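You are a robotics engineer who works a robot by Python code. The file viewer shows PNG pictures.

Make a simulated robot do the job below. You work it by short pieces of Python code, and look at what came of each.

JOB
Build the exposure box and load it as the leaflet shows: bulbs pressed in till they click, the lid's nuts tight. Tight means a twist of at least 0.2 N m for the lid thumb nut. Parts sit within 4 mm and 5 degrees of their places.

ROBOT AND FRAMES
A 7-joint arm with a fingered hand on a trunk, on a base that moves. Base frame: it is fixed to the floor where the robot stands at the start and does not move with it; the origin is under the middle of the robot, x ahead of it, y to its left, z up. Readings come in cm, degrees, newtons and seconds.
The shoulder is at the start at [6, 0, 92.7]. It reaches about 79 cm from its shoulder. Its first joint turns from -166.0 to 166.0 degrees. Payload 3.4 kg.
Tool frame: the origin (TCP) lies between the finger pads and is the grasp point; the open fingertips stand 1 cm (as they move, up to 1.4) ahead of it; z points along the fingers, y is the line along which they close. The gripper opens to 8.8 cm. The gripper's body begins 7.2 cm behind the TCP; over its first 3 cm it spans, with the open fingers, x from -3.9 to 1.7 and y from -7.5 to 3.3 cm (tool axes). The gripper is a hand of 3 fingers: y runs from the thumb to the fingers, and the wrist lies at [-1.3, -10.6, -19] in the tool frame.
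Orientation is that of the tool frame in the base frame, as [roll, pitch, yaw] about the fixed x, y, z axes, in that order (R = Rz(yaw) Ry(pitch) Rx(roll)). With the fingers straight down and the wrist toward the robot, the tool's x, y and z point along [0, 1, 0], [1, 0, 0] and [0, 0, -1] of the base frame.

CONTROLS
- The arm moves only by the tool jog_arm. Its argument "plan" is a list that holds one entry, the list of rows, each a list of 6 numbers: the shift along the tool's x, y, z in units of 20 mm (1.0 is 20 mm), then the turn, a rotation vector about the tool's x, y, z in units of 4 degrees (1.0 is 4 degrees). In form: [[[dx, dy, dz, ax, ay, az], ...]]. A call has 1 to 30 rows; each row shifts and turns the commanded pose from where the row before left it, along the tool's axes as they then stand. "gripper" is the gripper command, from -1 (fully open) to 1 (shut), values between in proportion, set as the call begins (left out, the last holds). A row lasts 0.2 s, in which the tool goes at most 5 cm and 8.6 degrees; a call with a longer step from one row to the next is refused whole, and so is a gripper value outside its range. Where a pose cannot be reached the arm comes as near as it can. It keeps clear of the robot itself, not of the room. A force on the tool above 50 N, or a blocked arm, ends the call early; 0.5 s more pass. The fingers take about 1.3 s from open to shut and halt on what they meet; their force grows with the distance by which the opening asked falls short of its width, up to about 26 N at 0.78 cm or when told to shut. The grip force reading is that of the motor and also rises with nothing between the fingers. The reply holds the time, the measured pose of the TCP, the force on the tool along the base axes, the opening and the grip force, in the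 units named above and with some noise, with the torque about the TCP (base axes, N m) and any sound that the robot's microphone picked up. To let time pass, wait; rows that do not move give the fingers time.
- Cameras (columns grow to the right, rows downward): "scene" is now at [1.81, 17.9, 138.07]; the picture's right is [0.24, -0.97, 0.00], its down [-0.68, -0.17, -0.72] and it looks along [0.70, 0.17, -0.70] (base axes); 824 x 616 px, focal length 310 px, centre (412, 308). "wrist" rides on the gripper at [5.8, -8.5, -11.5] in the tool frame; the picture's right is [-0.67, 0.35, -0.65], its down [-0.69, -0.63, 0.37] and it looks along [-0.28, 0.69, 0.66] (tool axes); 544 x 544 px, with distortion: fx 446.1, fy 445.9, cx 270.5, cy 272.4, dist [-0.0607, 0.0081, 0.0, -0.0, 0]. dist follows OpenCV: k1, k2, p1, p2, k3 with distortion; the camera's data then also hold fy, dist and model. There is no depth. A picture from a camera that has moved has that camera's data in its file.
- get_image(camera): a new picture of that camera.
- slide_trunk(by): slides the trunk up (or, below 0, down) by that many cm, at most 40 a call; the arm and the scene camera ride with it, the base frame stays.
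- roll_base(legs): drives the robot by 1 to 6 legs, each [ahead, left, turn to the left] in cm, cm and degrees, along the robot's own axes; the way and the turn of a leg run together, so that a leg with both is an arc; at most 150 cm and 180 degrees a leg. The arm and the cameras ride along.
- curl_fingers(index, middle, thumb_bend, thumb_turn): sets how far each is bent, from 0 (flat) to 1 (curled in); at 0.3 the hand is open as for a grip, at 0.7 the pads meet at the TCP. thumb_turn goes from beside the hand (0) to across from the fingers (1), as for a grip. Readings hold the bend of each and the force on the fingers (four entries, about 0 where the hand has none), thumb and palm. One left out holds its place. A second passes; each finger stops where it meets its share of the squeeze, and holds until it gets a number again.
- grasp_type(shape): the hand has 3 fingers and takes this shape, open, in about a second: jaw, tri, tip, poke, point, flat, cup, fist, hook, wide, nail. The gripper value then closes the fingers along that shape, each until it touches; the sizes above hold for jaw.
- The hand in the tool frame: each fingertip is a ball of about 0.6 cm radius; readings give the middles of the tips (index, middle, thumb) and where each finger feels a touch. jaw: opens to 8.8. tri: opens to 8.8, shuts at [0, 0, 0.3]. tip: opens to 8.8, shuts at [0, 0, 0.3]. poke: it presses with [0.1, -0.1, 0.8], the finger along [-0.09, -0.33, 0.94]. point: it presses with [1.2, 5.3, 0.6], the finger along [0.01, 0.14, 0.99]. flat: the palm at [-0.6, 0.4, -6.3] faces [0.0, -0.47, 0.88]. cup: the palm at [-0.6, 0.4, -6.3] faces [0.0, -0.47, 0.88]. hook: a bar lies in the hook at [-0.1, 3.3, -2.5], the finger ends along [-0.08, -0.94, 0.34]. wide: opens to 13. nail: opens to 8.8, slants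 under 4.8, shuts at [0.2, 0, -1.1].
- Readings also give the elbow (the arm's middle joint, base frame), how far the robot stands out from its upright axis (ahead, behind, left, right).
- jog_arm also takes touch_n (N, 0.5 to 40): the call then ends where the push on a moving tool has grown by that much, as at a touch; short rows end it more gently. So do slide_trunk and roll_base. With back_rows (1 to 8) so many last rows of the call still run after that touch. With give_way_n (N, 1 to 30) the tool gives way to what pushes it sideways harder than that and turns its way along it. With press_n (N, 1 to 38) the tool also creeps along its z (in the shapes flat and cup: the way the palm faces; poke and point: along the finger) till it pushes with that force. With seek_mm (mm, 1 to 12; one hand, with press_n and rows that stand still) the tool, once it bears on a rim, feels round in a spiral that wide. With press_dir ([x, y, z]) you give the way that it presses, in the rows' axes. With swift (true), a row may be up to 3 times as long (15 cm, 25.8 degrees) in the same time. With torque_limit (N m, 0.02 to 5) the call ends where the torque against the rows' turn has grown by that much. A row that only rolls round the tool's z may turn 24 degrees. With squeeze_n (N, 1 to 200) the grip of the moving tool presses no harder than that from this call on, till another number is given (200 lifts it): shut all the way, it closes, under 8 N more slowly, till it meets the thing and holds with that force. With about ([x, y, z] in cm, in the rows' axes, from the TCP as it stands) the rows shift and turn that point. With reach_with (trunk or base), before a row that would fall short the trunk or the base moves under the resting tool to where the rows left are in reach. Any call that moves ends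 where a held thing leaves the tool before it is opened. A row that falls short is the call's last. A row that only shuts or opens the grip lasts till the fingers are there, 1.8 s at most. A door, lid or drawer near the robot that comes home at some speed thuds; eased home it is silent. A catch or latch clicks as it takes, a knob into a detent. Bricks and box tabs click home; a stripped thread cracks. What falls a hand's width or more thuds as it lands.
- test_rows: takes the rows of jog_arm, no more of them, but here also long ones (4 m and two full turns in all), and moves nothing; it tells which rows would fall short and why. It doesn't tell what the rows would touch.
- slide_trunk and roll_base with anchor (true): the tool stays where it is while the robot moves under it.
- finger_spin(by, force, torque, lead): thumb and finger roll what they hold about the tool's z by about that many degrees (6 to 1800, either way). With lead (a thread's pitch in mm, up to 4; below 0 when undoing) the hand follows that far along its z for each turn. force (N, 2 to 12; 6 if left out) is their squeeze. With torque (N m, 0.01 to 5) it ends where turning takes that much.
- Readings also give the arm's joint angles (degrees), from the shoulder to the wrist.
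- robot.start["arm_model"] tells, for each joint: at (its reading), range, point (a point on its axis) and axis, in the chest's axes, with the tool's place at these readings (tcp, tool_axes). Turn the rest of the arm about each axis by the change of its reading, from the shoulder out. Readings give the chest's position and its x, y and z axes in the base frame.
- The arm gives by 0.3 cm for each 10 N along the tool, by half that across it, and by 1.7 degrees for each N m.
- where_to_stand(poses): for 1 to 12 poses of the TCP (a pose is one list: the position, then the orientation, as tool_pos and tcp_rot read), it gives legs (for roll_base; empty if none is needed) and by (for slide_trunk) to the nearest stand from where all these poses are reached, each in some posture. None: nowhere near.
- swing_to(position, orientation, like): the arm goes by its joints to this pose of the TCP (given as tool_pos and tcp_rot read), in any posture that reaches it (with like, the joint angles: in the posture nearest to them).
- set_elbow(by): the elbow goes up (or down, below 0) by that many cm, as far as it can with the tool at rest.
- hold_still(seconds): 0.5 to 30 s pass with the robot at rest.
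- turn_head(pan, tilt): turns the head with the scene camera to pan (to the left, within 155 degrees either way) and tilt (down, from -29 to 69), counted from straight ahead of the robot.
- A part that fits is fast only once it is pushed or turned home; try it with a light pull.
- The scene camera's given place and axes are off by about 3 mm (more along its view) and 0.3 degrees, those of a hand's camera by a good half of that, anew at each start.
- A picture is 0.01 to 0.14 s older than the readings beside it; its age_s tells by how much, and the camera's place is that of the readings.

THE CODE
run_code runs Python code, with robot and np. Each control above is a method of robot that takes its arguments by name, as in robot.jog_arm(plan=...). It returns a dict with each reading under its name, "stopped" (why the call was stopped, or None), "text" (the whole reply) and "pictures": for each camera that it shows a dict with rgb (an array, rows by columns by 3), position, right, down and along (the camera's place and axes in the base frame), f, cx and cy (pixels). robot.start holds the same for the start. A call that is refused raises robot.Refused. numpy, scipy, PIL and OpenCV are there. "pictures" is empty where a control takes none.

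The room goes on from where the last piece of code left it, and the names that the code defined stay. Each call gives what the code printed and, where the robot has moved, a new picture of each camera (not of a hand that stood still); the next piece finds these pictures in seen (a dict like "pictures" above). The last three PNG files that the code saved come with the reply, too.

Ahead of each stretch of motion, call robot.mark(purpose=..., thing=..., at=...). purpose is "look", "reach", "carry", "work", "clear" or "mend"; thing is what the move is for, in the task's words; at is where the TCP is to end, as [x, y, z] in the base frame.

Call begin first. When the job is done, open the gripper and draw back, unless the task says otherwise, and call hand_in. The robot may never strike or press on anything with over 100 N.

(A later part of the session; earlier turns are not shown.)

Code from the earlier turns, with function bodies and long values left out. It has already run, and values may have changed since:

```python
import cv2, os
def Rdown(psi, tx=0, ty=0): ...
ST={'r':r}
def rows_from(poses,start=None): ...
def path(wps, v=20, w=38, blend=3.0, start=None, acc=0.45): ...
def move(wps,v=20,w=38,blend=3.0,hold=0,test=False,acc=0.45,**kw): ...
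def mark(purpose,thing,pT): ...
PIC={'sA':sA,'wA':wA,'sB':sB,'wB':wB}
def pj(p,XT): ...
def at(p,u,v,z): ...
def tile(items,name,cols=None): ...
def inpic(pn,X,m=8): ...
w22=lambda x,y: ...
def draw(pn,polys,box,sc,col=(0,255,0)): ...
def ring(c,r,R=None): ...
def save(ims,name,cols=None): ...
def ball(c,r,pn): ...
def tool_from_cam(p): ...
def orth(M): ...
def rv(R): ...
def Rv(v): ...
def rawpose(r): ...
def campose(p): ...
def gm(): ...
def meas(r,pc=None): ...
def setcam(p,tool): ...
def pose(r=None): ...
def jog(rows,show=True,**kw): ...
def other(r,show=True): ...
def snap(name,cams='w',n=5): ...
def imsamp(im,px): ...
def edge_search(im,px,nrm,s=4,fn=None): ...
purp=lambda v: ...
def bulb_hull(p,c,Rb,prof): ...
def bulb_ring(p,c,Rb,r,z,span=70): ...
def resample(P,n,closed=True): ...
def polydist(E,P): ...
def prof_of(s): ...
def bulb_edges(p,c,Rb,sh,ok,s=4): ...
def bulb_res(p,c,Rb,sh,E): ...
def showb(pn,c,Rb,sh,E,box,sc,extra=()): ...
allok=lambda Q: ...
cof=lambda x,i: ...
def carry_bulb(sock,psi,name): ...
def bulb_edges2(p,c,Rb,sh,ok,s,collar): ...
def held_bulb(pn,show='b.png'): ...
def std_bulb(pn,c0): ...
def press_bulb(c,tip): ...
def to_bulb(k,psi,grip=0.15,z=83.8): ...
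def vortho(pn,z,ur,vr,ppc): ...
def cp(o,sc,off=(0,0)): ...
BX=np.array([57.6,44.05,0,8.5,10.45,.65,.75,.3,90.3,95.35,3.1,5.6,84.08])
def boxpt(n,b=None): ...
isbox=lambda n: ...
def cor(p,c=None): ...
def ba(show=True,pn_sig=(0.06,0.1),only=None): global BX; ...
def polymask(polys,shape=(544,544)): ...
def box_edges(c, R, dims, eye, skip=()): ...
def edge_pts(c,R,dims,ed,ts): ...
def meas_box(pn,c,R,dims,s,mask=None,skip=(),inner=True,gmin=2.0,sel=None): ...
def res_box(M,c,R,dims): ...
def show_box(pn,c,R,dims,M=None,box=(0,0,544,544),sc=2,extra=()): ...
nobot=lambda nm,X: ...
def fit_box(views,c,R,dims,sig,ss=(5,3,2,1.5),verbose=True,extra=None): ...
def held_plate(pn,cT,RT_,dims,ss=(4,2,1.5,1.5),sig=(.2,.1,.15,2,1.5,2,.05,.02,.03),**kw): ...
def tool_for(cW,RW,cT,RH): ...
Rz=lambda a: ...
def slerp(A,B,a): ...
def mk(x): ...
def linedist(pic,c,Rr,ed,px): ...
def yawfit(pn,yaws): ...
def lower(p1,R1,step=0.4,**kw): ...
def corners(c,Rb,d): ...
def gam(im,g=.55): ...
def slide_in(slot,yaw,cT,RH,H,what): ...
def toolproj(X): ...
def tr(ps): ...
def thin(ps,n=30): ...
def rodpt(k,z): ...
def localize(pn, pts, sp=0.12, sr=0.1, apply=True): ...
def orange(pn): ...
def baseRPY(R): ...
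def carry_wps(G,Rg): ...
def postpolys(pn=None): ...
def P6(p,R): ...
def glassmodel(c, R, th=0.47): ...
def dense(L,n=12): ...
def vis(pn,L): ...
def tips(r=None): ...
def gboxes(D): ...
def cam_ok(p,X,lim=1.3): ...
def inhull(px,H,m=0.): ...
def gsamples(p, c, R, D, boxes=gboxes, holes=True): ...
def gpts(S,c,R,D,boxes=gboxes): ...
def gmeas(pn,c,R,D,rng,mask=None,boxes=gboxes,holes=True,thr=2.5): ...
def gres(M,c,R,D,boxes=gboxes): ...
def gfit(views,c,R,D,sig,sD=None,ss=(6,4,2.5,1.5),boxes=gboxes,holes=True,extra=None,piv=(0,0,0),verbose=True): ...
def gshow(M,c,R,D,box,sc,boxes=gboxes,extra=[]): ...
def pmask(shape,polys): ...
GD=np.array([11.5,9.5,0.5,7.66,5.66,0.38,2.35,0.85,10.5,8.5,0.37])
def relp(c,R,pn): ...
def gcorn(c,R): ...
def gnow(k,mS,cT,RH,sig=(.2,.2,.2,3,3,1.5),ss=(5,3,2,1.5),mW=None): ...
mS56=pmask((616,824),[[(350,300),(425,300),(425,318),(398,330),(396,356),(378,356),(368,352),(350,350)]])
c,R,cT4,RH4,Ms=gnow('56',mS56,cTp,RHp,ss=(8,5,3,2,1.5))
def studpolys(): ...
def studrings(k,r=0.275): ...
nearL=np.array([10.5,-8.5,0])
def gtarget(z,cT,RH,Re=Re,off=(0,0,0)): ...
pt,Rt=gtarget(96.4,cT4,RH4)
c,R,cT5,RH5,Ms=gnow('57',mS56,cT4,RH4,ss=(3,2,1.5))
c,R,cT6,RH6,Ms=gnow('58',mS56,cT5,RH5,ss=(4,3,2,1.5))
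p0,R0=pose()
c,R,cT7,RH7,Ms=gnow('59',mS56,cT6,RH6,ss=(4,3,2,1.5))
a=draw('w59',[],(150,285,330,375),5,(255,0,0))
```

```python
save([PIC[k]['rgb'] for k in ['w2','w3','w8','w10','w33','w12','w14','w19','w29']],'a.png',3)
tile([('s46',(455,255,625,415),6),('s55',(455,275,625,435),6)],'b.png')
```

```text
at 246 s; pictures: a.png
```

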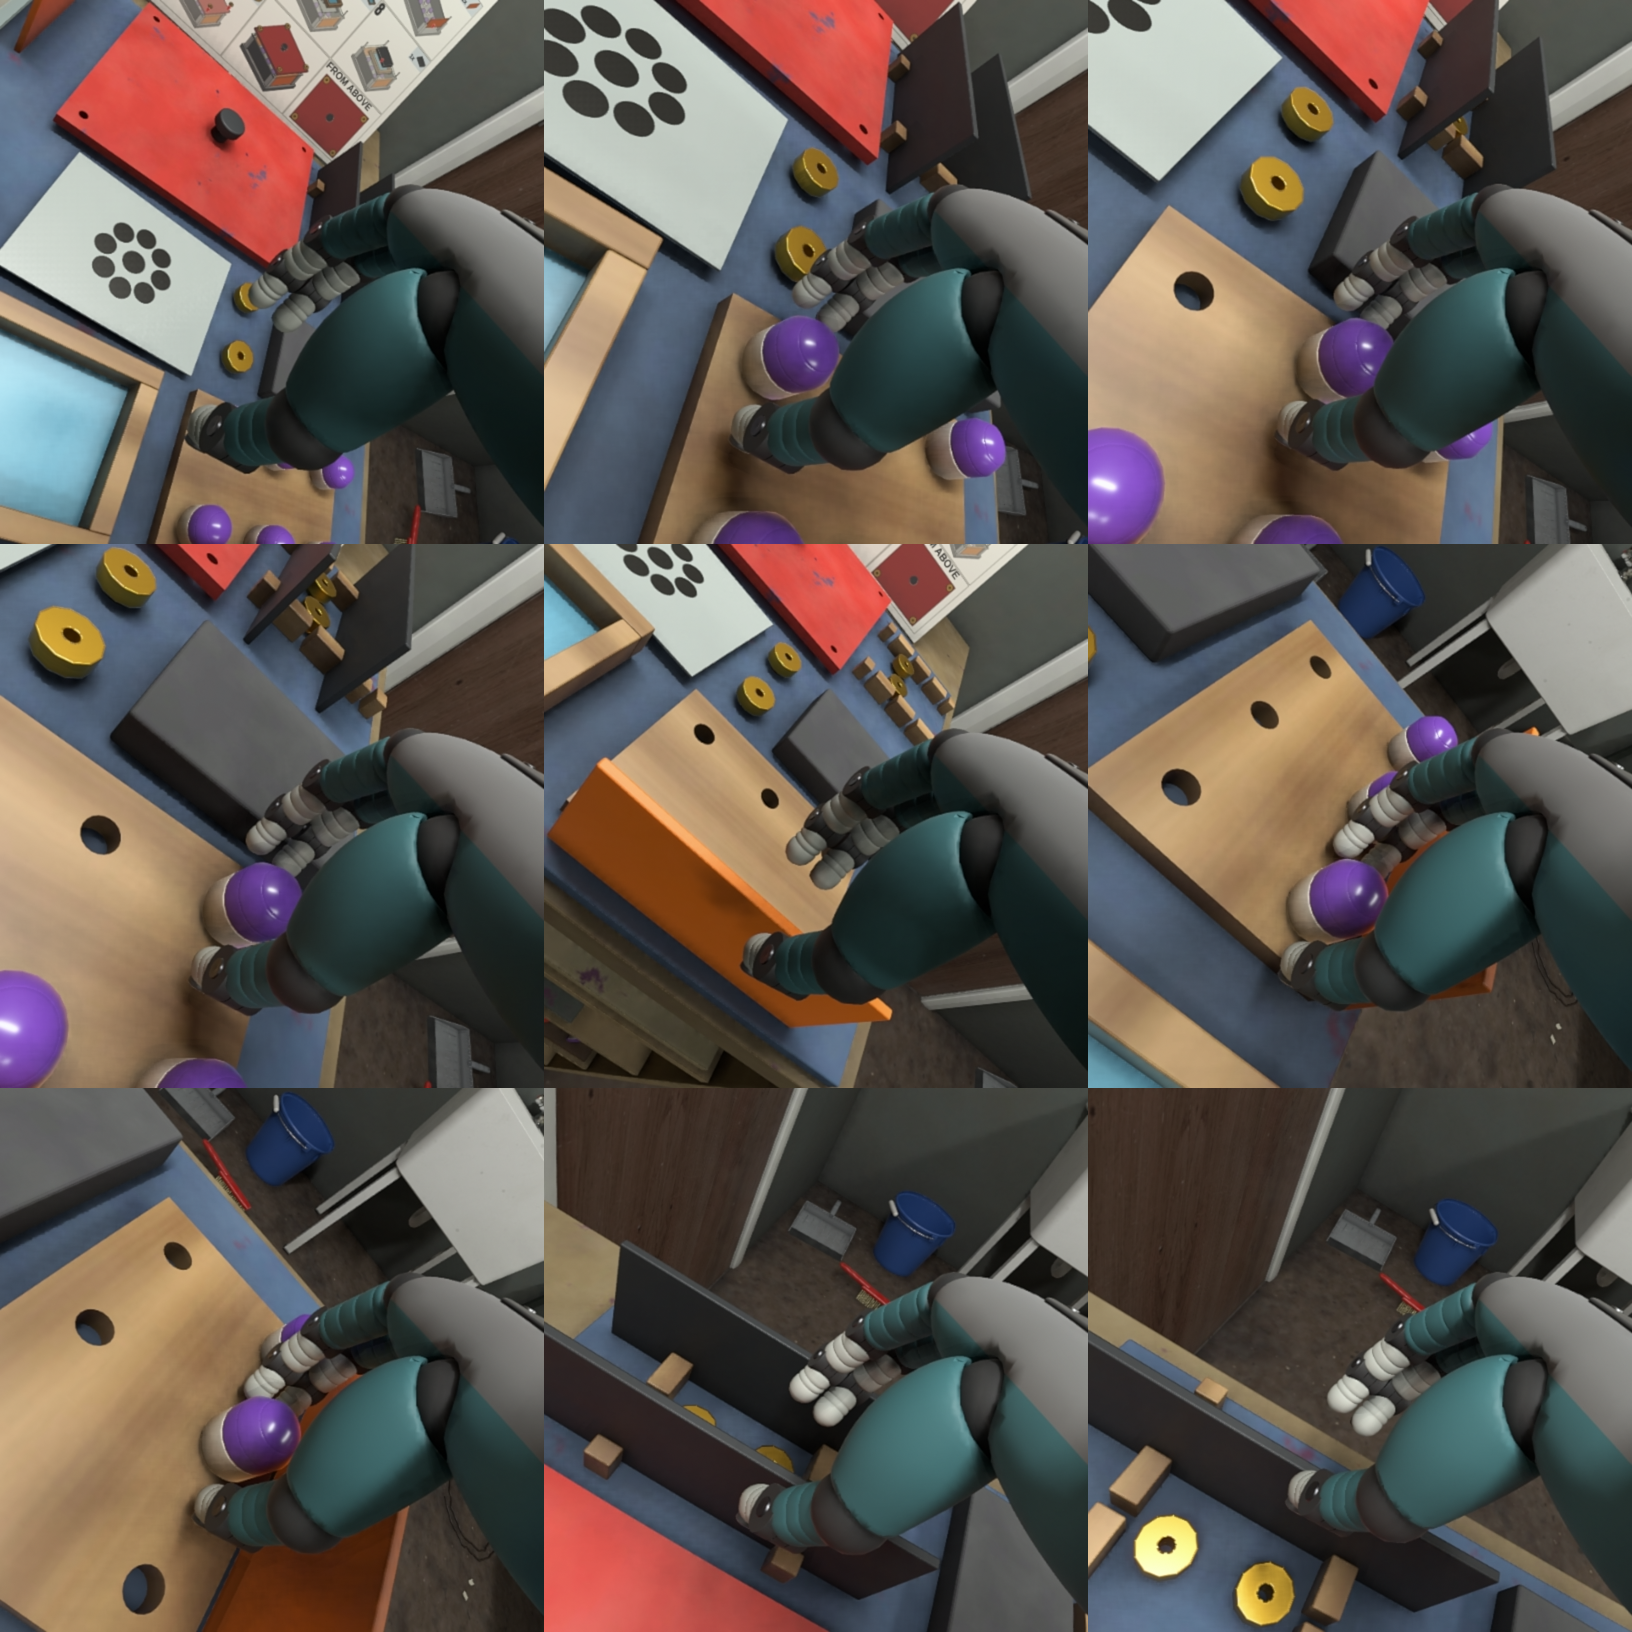

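```python
def onebox(D):
    lo,hi=(-D[0],-D[1],-D[2]),(D[0],D[1],0)
    return [np.array([[ (lo,hi)[(i>>k)&1][k] for k in range(3)] for i in range(8)],float)]
mH=pmask((544,544),[[(180,400),(240,385),(280,385),(300,340),(270,335),(243,310),(243,275),(400,170),(544,190),(544,544),(480,544),(440,400),(330,476),(250,480),(180,460)]])
mSarm=pmask((616,824),[[(400,200),(470,200),(487,290),(487,335),(478,345),(500,385),(520,430),(400,430)]])
sgp=[.5,.5,.3,.05,.05,2]
FD=np.array([7.4,5.4,0.1,0,0,0,0,0,0,0,0.]);sD=[.2,.2,.05]+[1e-6]*8
cF,RF,DF,Ms=gfit([('w2',mH),('w3',mH),('w8',mH),('w33',mH),('s46',mSarm)],(65.65,19.63,81.87),Rz(90-3.8),FD,sgp,sD,ss=(4,2.5,1.5),boxes=onebox,holes=False)
o=[gshow(M,cF,RF,DF,(0,0,400,400),1.2,onebox) for M in Ms[:4]]
cR,RR,DR,Ms2=gfit([('w2',mH),('w3',mH),('w33',mH),('s46',mSarm)],(52.5,23,83.2),Rz(90),np.r_[7.5,5.5,2.1,FD[3:]],[.7,.7,.5,.05,.05,3],[.2,.2,.4]+[1e-6]*8,ss=(10,7,4,2.5,1.5),boxes=onebox,holes=False)
o+=[gshow(Ms2[0],cR,RR,DR,(0,244,300,544),1.6,onebox),gshow(Ms2[1],cR,RR,DR,(0,144,400,544),1.2,onebox),gshow(Ms2[2],cR,RR,DR,(0,0,200,200),2.4,onebox),gshow(Ms2[3],cR,RR,DR,(470,330,566,426),5,onebox)]
cO,RO,DO,Ms3=gfit([('w8',mH),('w10',mH),('w12',mH),('w33',mH),('s46',mSarm)],(64.5,-0.3,83.0),Rz(90),np.r_[6,4,2,FD[3:]],[.7,.7,.5,.05,.05,3],[.3,.3,.4]+[1e-6]*8,ss=(10,7,4,2.5,1.5),boxes=onebox,holes=False)
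o+=[gshow(Ms3[1],cO,RO,DO,(80,40,380,340),1.6,onebox),gshow(Ms3[2],cO,RO,DO,(0,0,300,300),1.6,onebox),gshow(Ms3[3],cO,RO,DO,(200,100,400,300),2.4,onebox),gshow(Ms3[4],cO,RO,DO,(530,290,610,370),6,onebox)]
save(o,'a.png',4)
```

```text
c [65.66 19.64 81.99] rot [ 0.    0.   86.49] res [('w2', 214, 0.09), ('w3', 180, 0.09), ('w8', 118, 0.06), ('w33', 97, 0.4), ('s46', 78, 0.12)] sd [0.01 0.02 0.02 0.05 0.05 0.07] [7.49 5.49 0.08 0.   0.   0.   0.   0.   0.   0.   0.  ]
c [53.27 22.88 83.7 ] rot [-0.   0.  89.9] res [('w2', 105, 0.15), ('w3', 116, 0.13), ('w33', 77, 0.12), ('s46', 88, 0.06)] sd [0.19 0.02 0.03 0.05 0.05 0.09] [7.51 5.12 2.   0.   0.   0.   0.   0.   0.   0.   0.  ]
c [64.62 -0.65 83.03] rot [-0.    0.01 87.87] res [('w8', 104, 0.14), ('w10', 183, 0.17), ('w12', 112, 0.12), ('w33', 94, 0.22), ('s46', 89, 0.33)] sd [0.05 0.03 0.04 0.05 0.05 0.09] [6.22 4.15 1.99 0.   0.   0.   0.   0.   0.   0.   0.  ]
at 246 s; pictures: a.png
```

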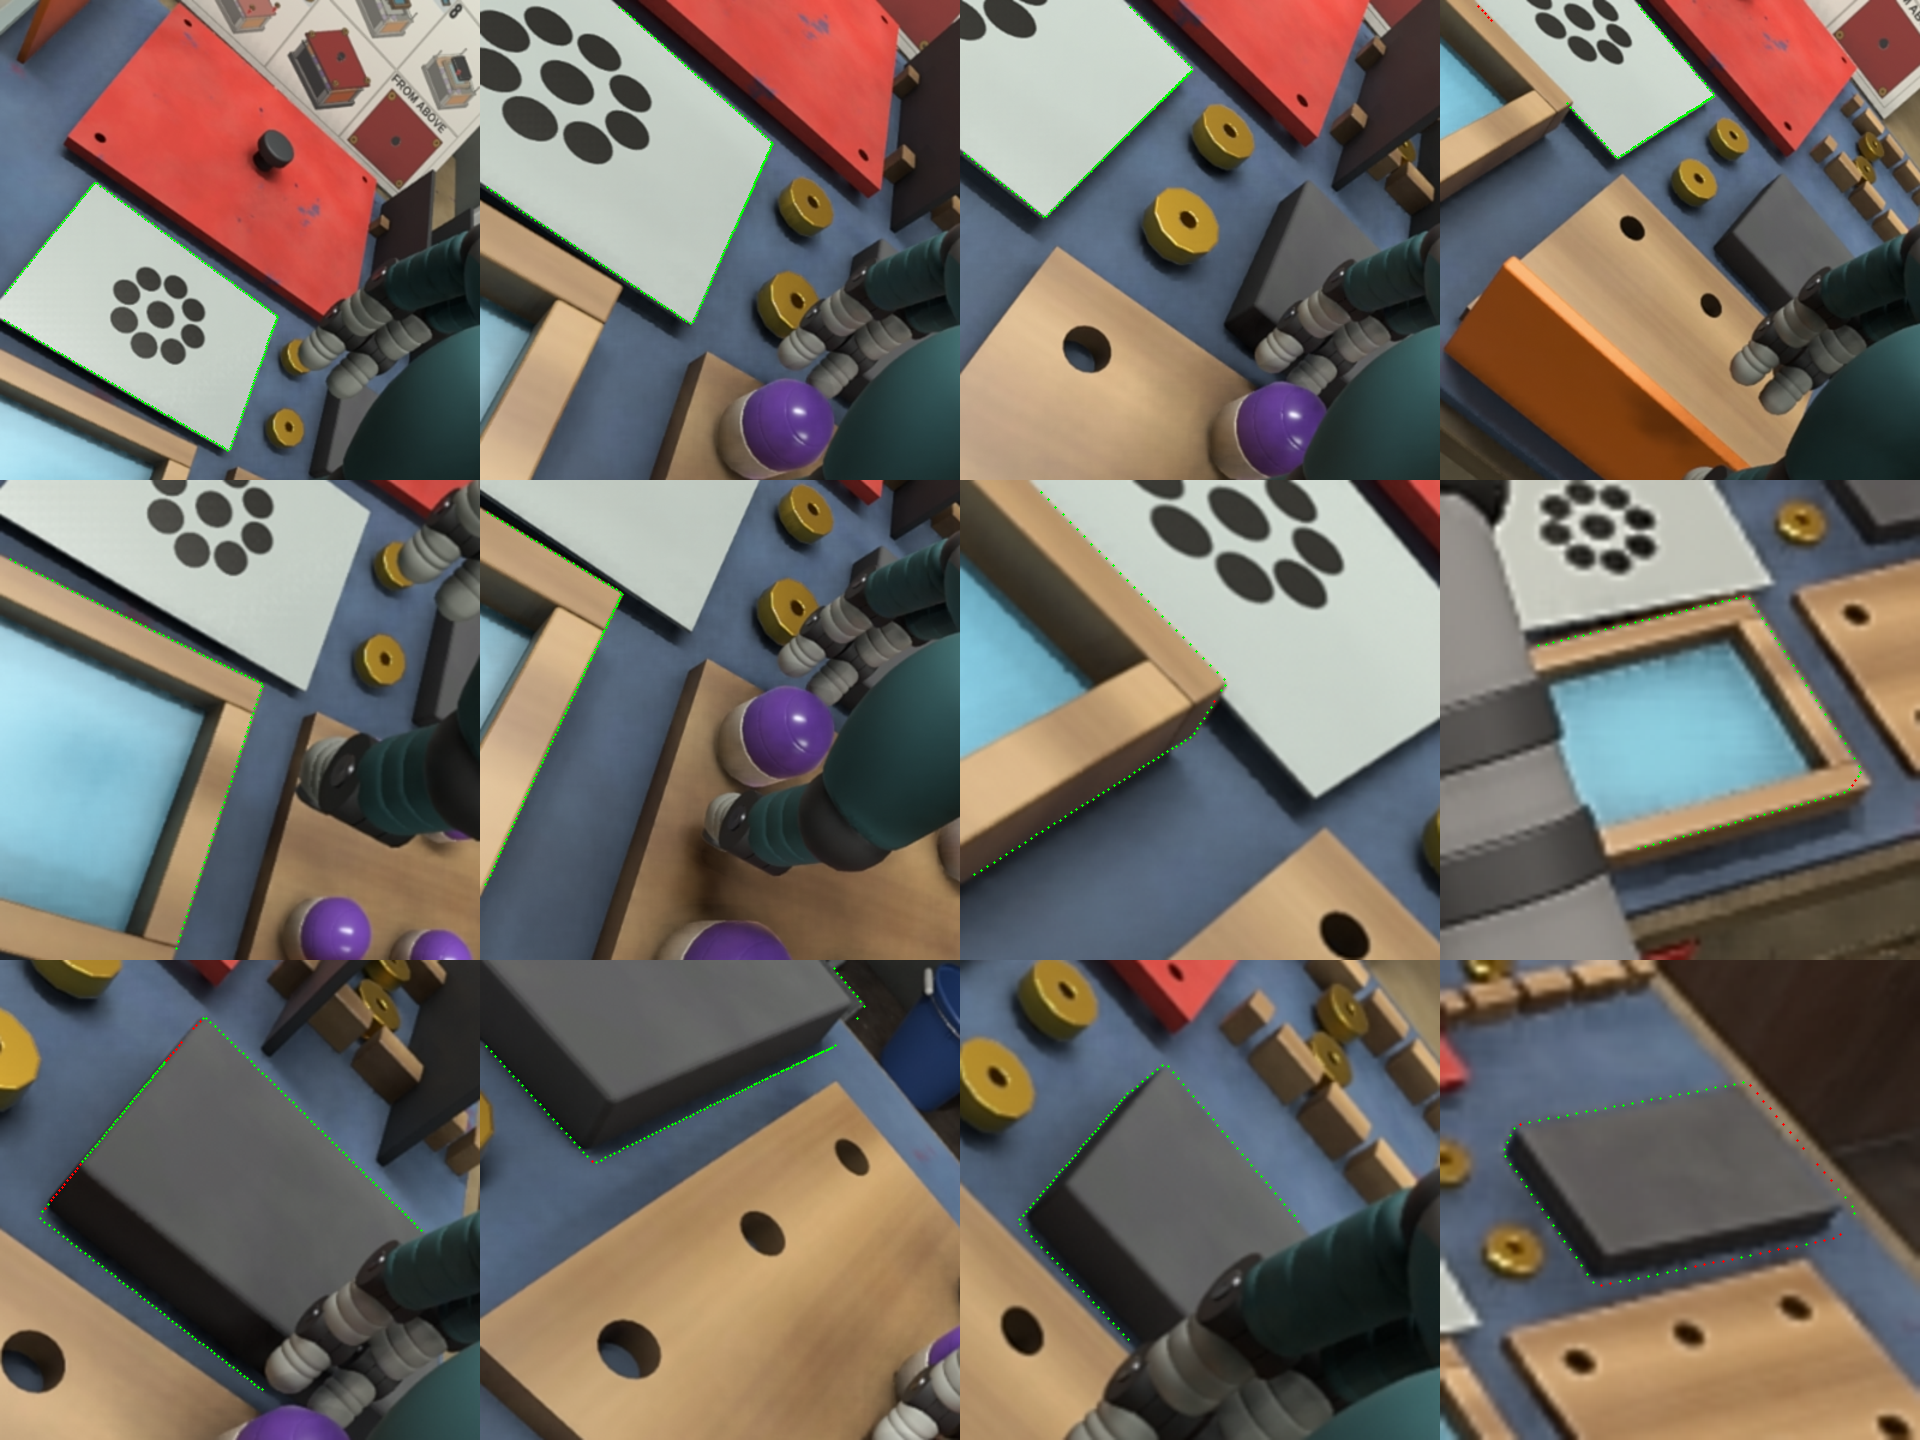

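```python
p0,R0=pose()
Rf=Rdown(-3.5,0,0)
cF=np.array([65.66,19.64,81.95]);pF=cF+Rz(-3.5)@np.array([0,-0.5,0])
wps=[(p0+[0,0,8],R0),(np.array([65.3,40,100]),slerp(R0,Rf,0.5)),(np.array([65.5,24,99.5]),Rf),(np.r_[pF[:2],94],Rf),(np.r_[pF[:2],85.0],Rf)]
ps=path(wps,v=20,w=40,blend=3);print(len(ps),tr(ps))
mark('clear','glass plate',p0+[0,0,8])
r=other(robot.grasp_type(shape='wide'));print(r['fingertips'])
snap('60','ws',3)
```

```text
16 every row is in reach
t=246.7 p=[64.71 53.48 91.34] psi=47.5 z=[-0.09, -0.148, -0.985] F=[ 0.4  0.3 -0.5] T=[ 0.04 -0.    0.02] w=12.43 gf=0.1 ff=[0.1, 0.0, 0.0, 0.0, 0.0, 0.0] q=[28, 29, 39, 119, -2, 16, -43]  
[[0.51, 6.88, -1.08], [-0.9, 6.76, -0.81], [0.02, -6.76, -0.97]]
at 247 s; pictures: scene, wrist
```

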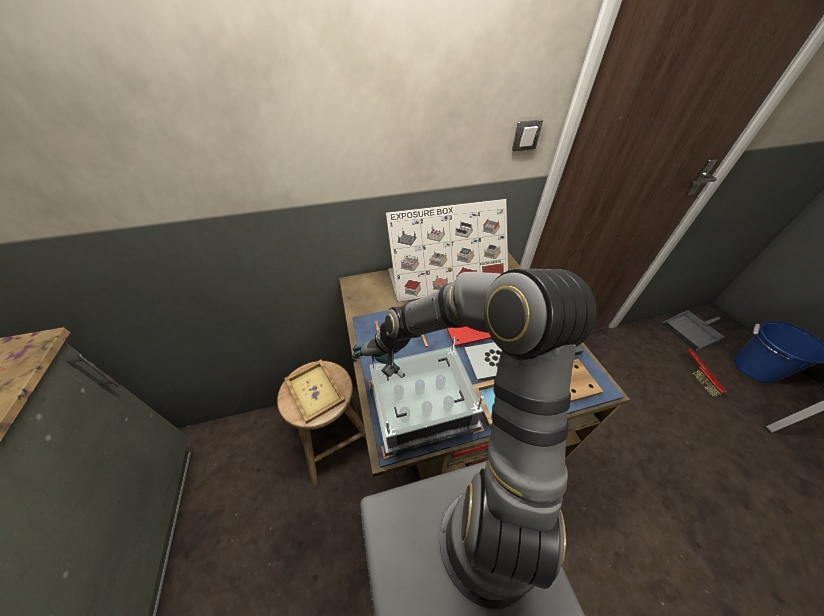

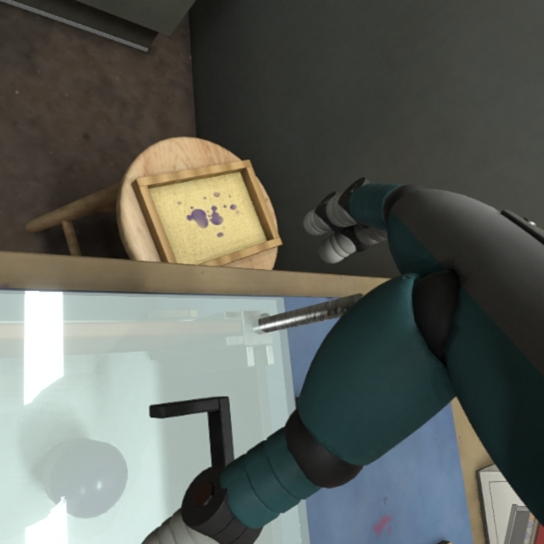

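```python
def toolgrid(pn,x0,box,sc,ys,zs):
    pt,Rt=PIC[pn]['tool'];L=[]
    for y in ys: L.append([pt+Rt@np.array([x0,y,z]) for z in np.linspace(zs[0],zs[-1],20)])
    for z in zs: L.append([pt+Rt@np.array([x0,y,z]) for y in np.linspace(ys[0],ys[-1],20)])
    return draw(pn,L,box,sc)
def toolortho(pn,x0,yr,zr,ppc=60):
    pt,Rt=PIC[pn]['tool'];p=cor(PIC[pn]);ys=np.arange(yr[0],yr[1],1/ppc);zs=np.arange(zr[0],zr[1],1/ppc);Y,Zz=np.meshgrid(ys,zs)
    X=pt+np.stack([0*Y+x0,Y,Zz],-1).reshape(-1,3)@Rt.T;px=pj(p,X).reshape(Y.shape+(2,)).astype(np.float32);im=cv2.remap(p['rgb'],px[...,0],px[...,1],cv2.INTER_CUBIC)
    im=(255*(im/255.)**0.7).astype(np.uint8)
    for y in range(int(np.ceil(yr[0])),int(yr[1])+1):
        for z in range(int(np.ceil(zr[0])),int(zr[1])+1): cv2.drawMarker(im,(int((y-yr[0])*ppc),int((z-zr[0])*ppc)),(0,255,0),cv2.MARKER_CROSS,5,1)
        cv2.putText(im,str(y),(int((y-yr[0])*ppc)-5,12),0,.45,(255,255,0),1)
    for z in range(int(np.ceil(zr[0])),int(zr[1])+1): cv2.putText(im,str(z),(2,int((z-zr[0])*ppc)+4),0,.45,(255,255,0),1)
    return im
save([toolortho('w60',0.5,(-9,10),(-8,2),50),toolortho('wB',0.5,(-9,10),(-8,2),50),toolortho('w60',0.0,(-9,10),(-8,2),50),toolortho('wB',0.0,(-9,10),(-8,2),50)],'a.png',2)
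print(ST['r']['bend'])
```

```text
[0.15, 0.19, 0.02, 1.0]
at 247 s; pictures: a.png
```

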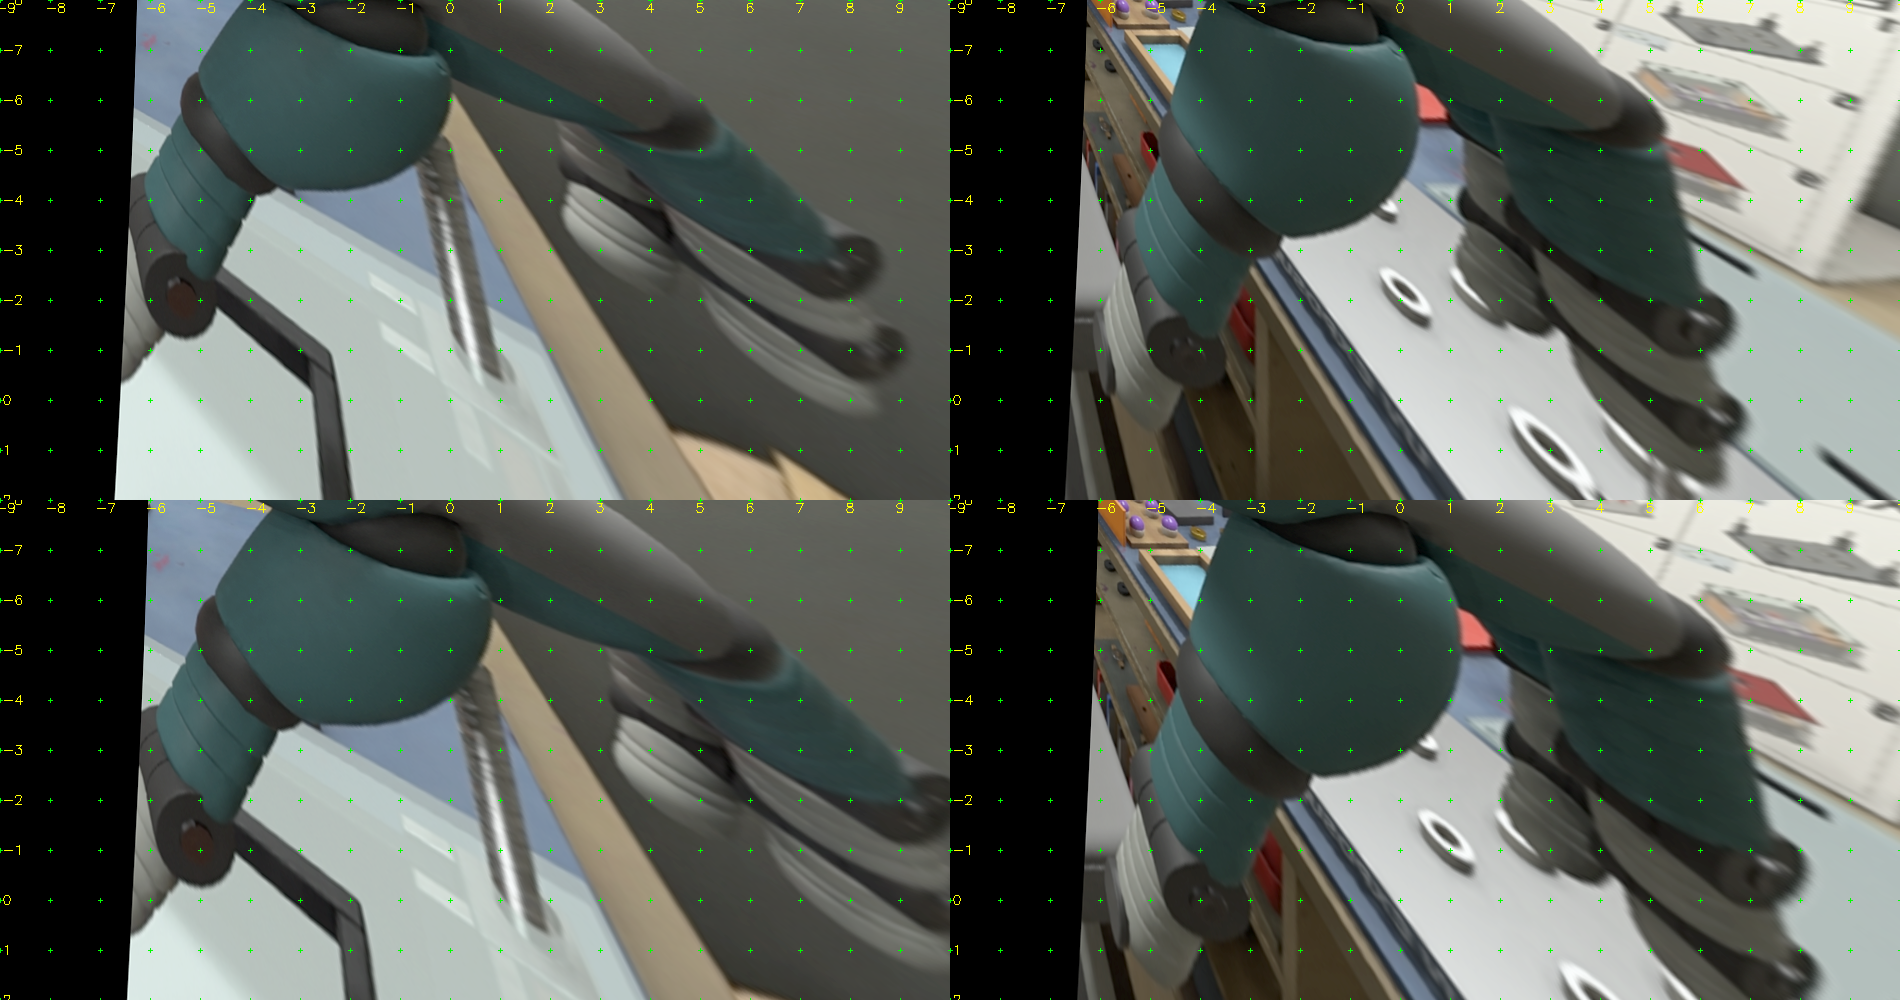

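```python
mark('reach','film',np.r_[pF[:2],81.6])
r=jog(rows_from(ps)+[[0.]*6],gripper=-0.8);print(r['fingertips'],r['bend'])
snap('61','ws',4)
def boxpolys(c,R,D):
    V=c+onebox(D)[0]@R.T;return [V[[4,5,7,6,4]],V[[0,1,3,2,0]]]
cR=np.array([52.9,22.88,83.7]);DR=np.r_[7.5,5.5,2.0,FD[3:]];DF=np.r_[7.5,5.5,0.1,FD[3:]]
a=draw('w61',vis('w61',dense(boxpolys(cF,RF,DF)[:1]+boxpolys(cR,RR,DR)[:1]))+[[t] for t in tips()],(0,100,544,544),2)
save([a,draw('s61',[],(370,310,570,450),4.5)],'a.png')
```

```text
t=251.2 p=[65.62 19.3  85.11] psi=-3.5 z=[-0.0, -0.005, -1.0] F=[-0.1  0.3 -0.1] T=[ 0.03 -0.01 -0.03] w=11.66 gf=0.1 ff=[0.0, 0.2, 0.0, 0.0, 0.0, 0.0] q=[70, 47, 35, 108, 20, 3, -67]  
   joints allow a turn about the tool's z of: [190.0, -120.0]
   est [65.62 19.23 85.07] psi -3.51 innov [-0.01  0.11  0.08] [ 0.   -0.36  0.01]
[[0.53, 6.34, -0.71], [-0.89, 6.48, -0.49], [0.03, -6.48, -0.73]] [0.2, 0.21, 0.0, 1.0]
at 251 s; pictures: scene, wrist, a.png
```

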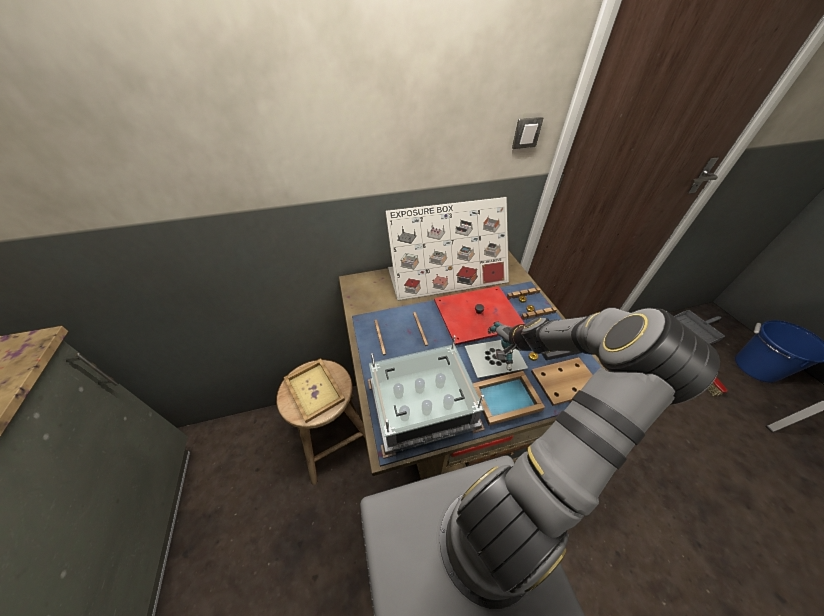

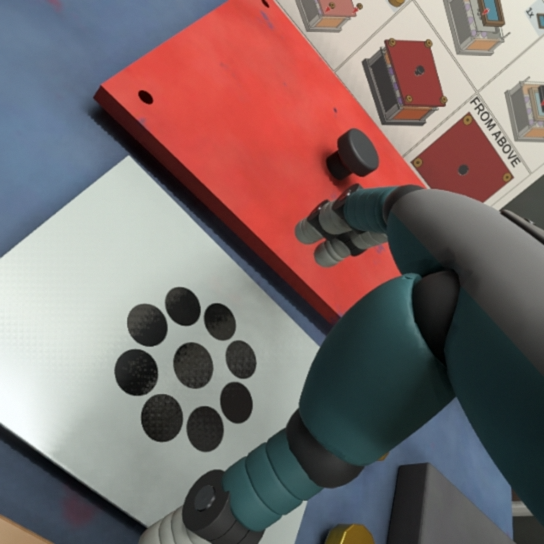

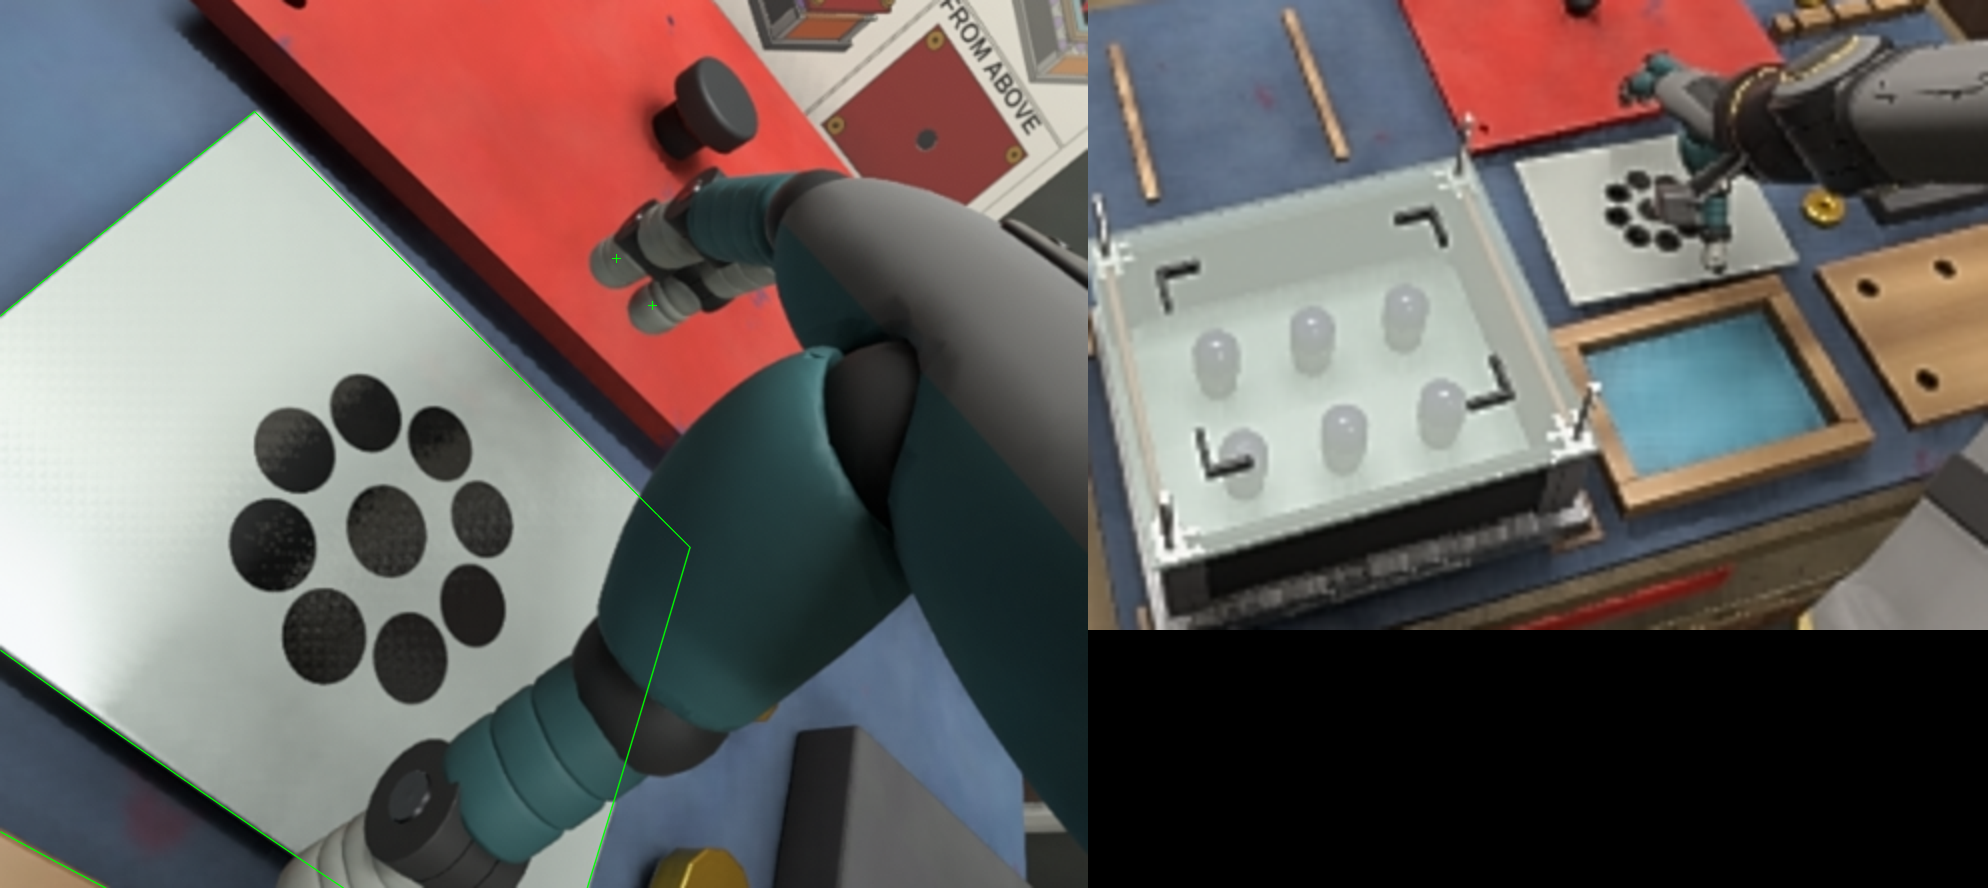

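```python
mWd=pmask((544,544),[[(132,544),(180,490),(280,415),(300,370),(330,322),(395,270),(310,272),(290,235),(345,180),(544,180),(544,544),(500,544),(445,400),(365,480),(280,544)]])
c_,R_,D_,Ms=gfit([('w61',mWd)],cF,RF,DF,[.2,.2,.03,.05,.05,1],ss=(3,2,1.5),boxes=onebox,holes=False)
DL=np.r_[12,10,0.8,FD[3:]];cL=np.array([82.68,17.5,82.63])
mS61=pmask((616,824),[[(484,318),(720,290),(720,400),(500,372),(484,345)],[(505,285),(560,285),(560,320),(520,320)],[(440,330),(462,330),(462,360),(440,360)]])
cL,RL,DL,Ms=gfit([('w61',mWd),('w2',mH),('w3',mH),('w33',mH),('w8',mH),('s61',mS61)],cL,Rz(89.8),DL,[.3,.3,.1,.05,.05,1],[.2,.2,.2]+[1e-6]*8,ss=(3,2,1.5),boxes=onebox,holes=False)
p=cor(PIC['w61'])
print([at(p,*px,82.63) for px in [(103,85),(335,307)]],[at(p,*px,83.7) for px in [(0,516),(50,543)]])
save([gshow(Ms[0],cL,RL,DL,(60,0,420,360),2.5,onebox),gshow(Ms[1],cL,RL,DL,(30,0,330,300),3,onebox)],'a.png')
```

```text
c [65.7  19.62 81.98] rot [-0.01 -0.01 86.37] res [('w61', 195, 0.08)] sd [0.01 0.01 0.01 0.05 0.05 0.11] 
c [82.89 17.47 82.7 ] rot [-0.   -0.02 89.77] res [('w61', 225, 0.13), ('w2', 257, 0.25), ('w3', 160, 0.06), ('w33', 131, 0.26), ('w8', 130, 0.11), ('s61', 114, 0.13)] sd [0.01 0.04 0.02 0.05 0.04 0.06] [12.   10.03  0.94  0.    0.    0.    0.    0.    0.    0.    0.  ]
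[array([73.03, 29.44, 82.63]), array([73.14, 14.21, 82.63])] [array([58.39, 22.95, 83.7 ]), array([58.39, 21.55, 83.7 ])]
at 251 s; pictures: a.png
```

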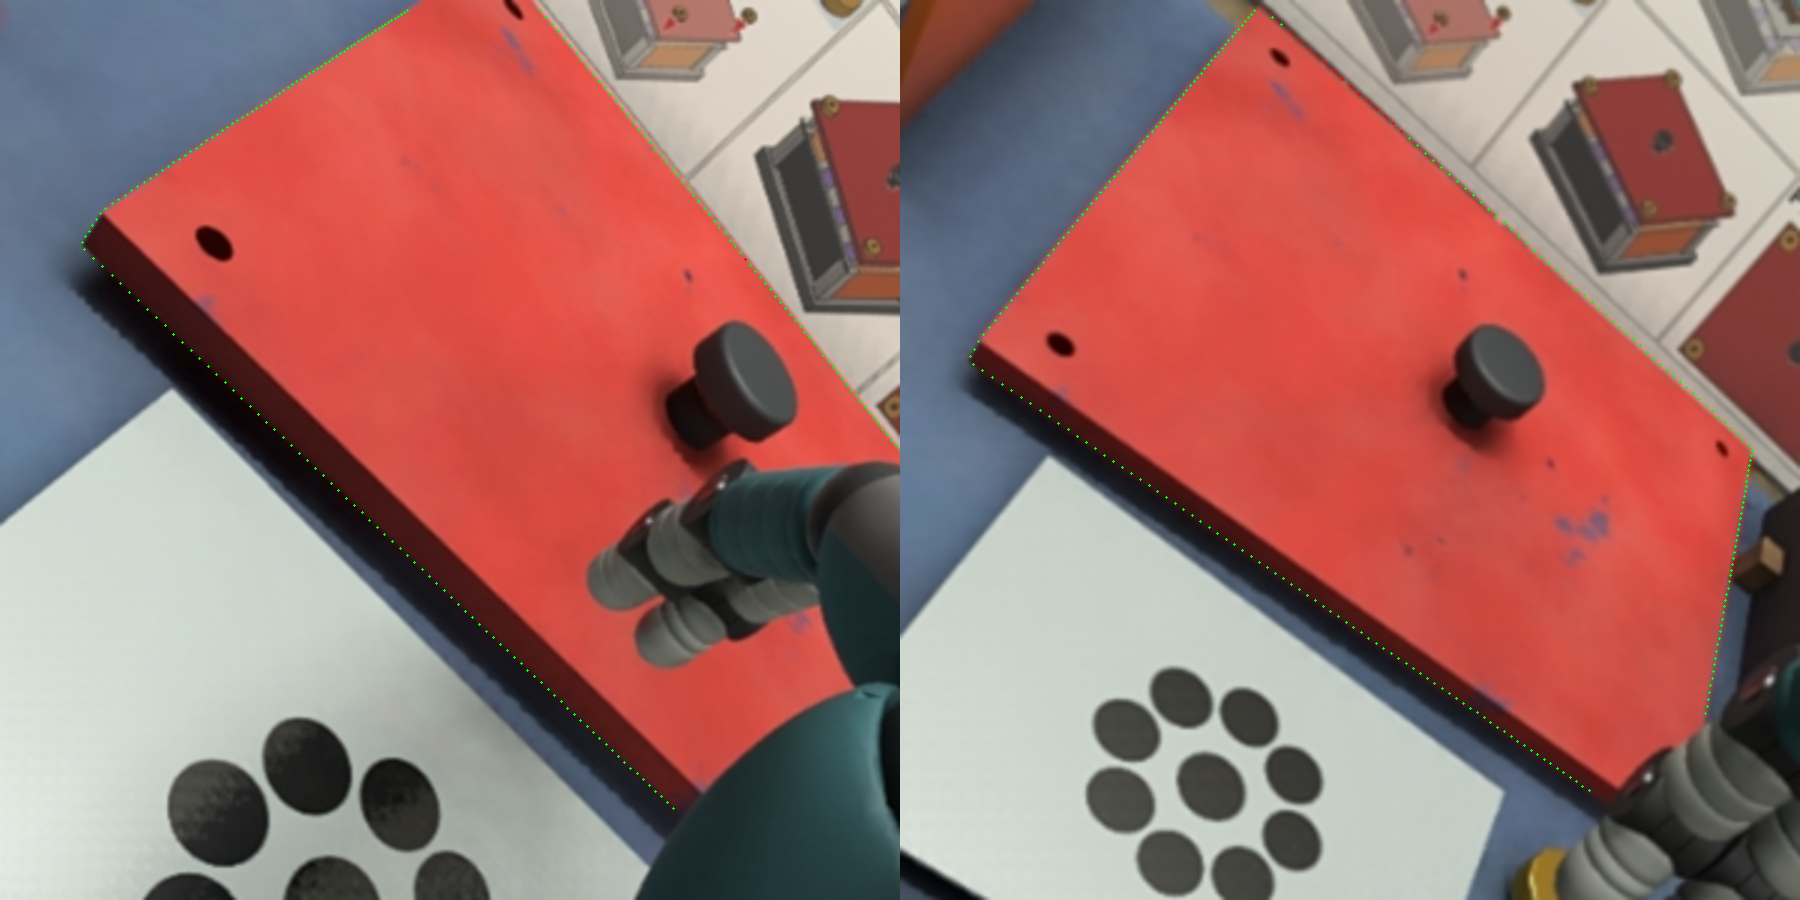

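```python
cF,RF=c_,R_
Rf=Rdown(-3.6,0,0);pF=np.r_[(cF+Rz(-3.6)@np.array([0.02,-0.35,0]))[:2],81.47]
r=move([(np.r_[pF[:2],84.0],Rf),(pF,Rf)],v=2.4,acc=0.3,blend=0.5,gripper=-0.74,touch_n=1.5);print(r['fingertips'],r['bend'])
snap('62','ws',4)
print(tips())
c_,R_,D_,Ms=gfit([('w62',mWd)],cF,RF,DF,[.2,.2,.03,.05,.05,1],ss=(4,3,2,1.5),boxes=onebox,holes=False)
a=draw('w62',vis('w62',dense(boxpolys(cF,RF,DF)[:1]+boxpolys(cR,RR,DR)[:1]))+[[t] for t in tips()],(0,100,544,544),2)
save([a,draw('s62',[],(460,320,560,420),8)],'a.png')
```

```text
t=253.5 p=[65.79 19.16 81.56] psi=-3.6 z=[0.002, 0.003, -1.0] F=[ 0.   0.1 -0.4] T=[ 0.02 -0.01 -0.03] w=11.34 gf=0.1 ff=[0.0, 0.0, 0.1, 0.0, 0.0, 0.1] q=[70, 55, 35, 106, 17, 0, -69]  
   joints allow a turn about the tool's z of: [180.0, -110.0]
   est [65.72 19.21 81.52] psi -3.59 innov [ 0.05 -0.14  0.12] [-0.1   0.19 -0.03]
[[0.48, 6.22, -0.46], [-0.92, 6.24, -0.54], [0.01, -6.29, -0.6]] [0.22, 0.22, 0.0, 1.0]
[array([71.96, 19.3 , 81.99]), array([71.89, 17.9 , 82.07]), array([59.44, 19.61, 82.12])]
c [65.68 19.65 81.93] rot [ 0.    0.01 86.37] res [('w62', 219, 0.06)] sd [0.01 0.01 0.01 0.05 0.05 0.09]
at 254 s; pictures: scene, wrist, a.png
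```

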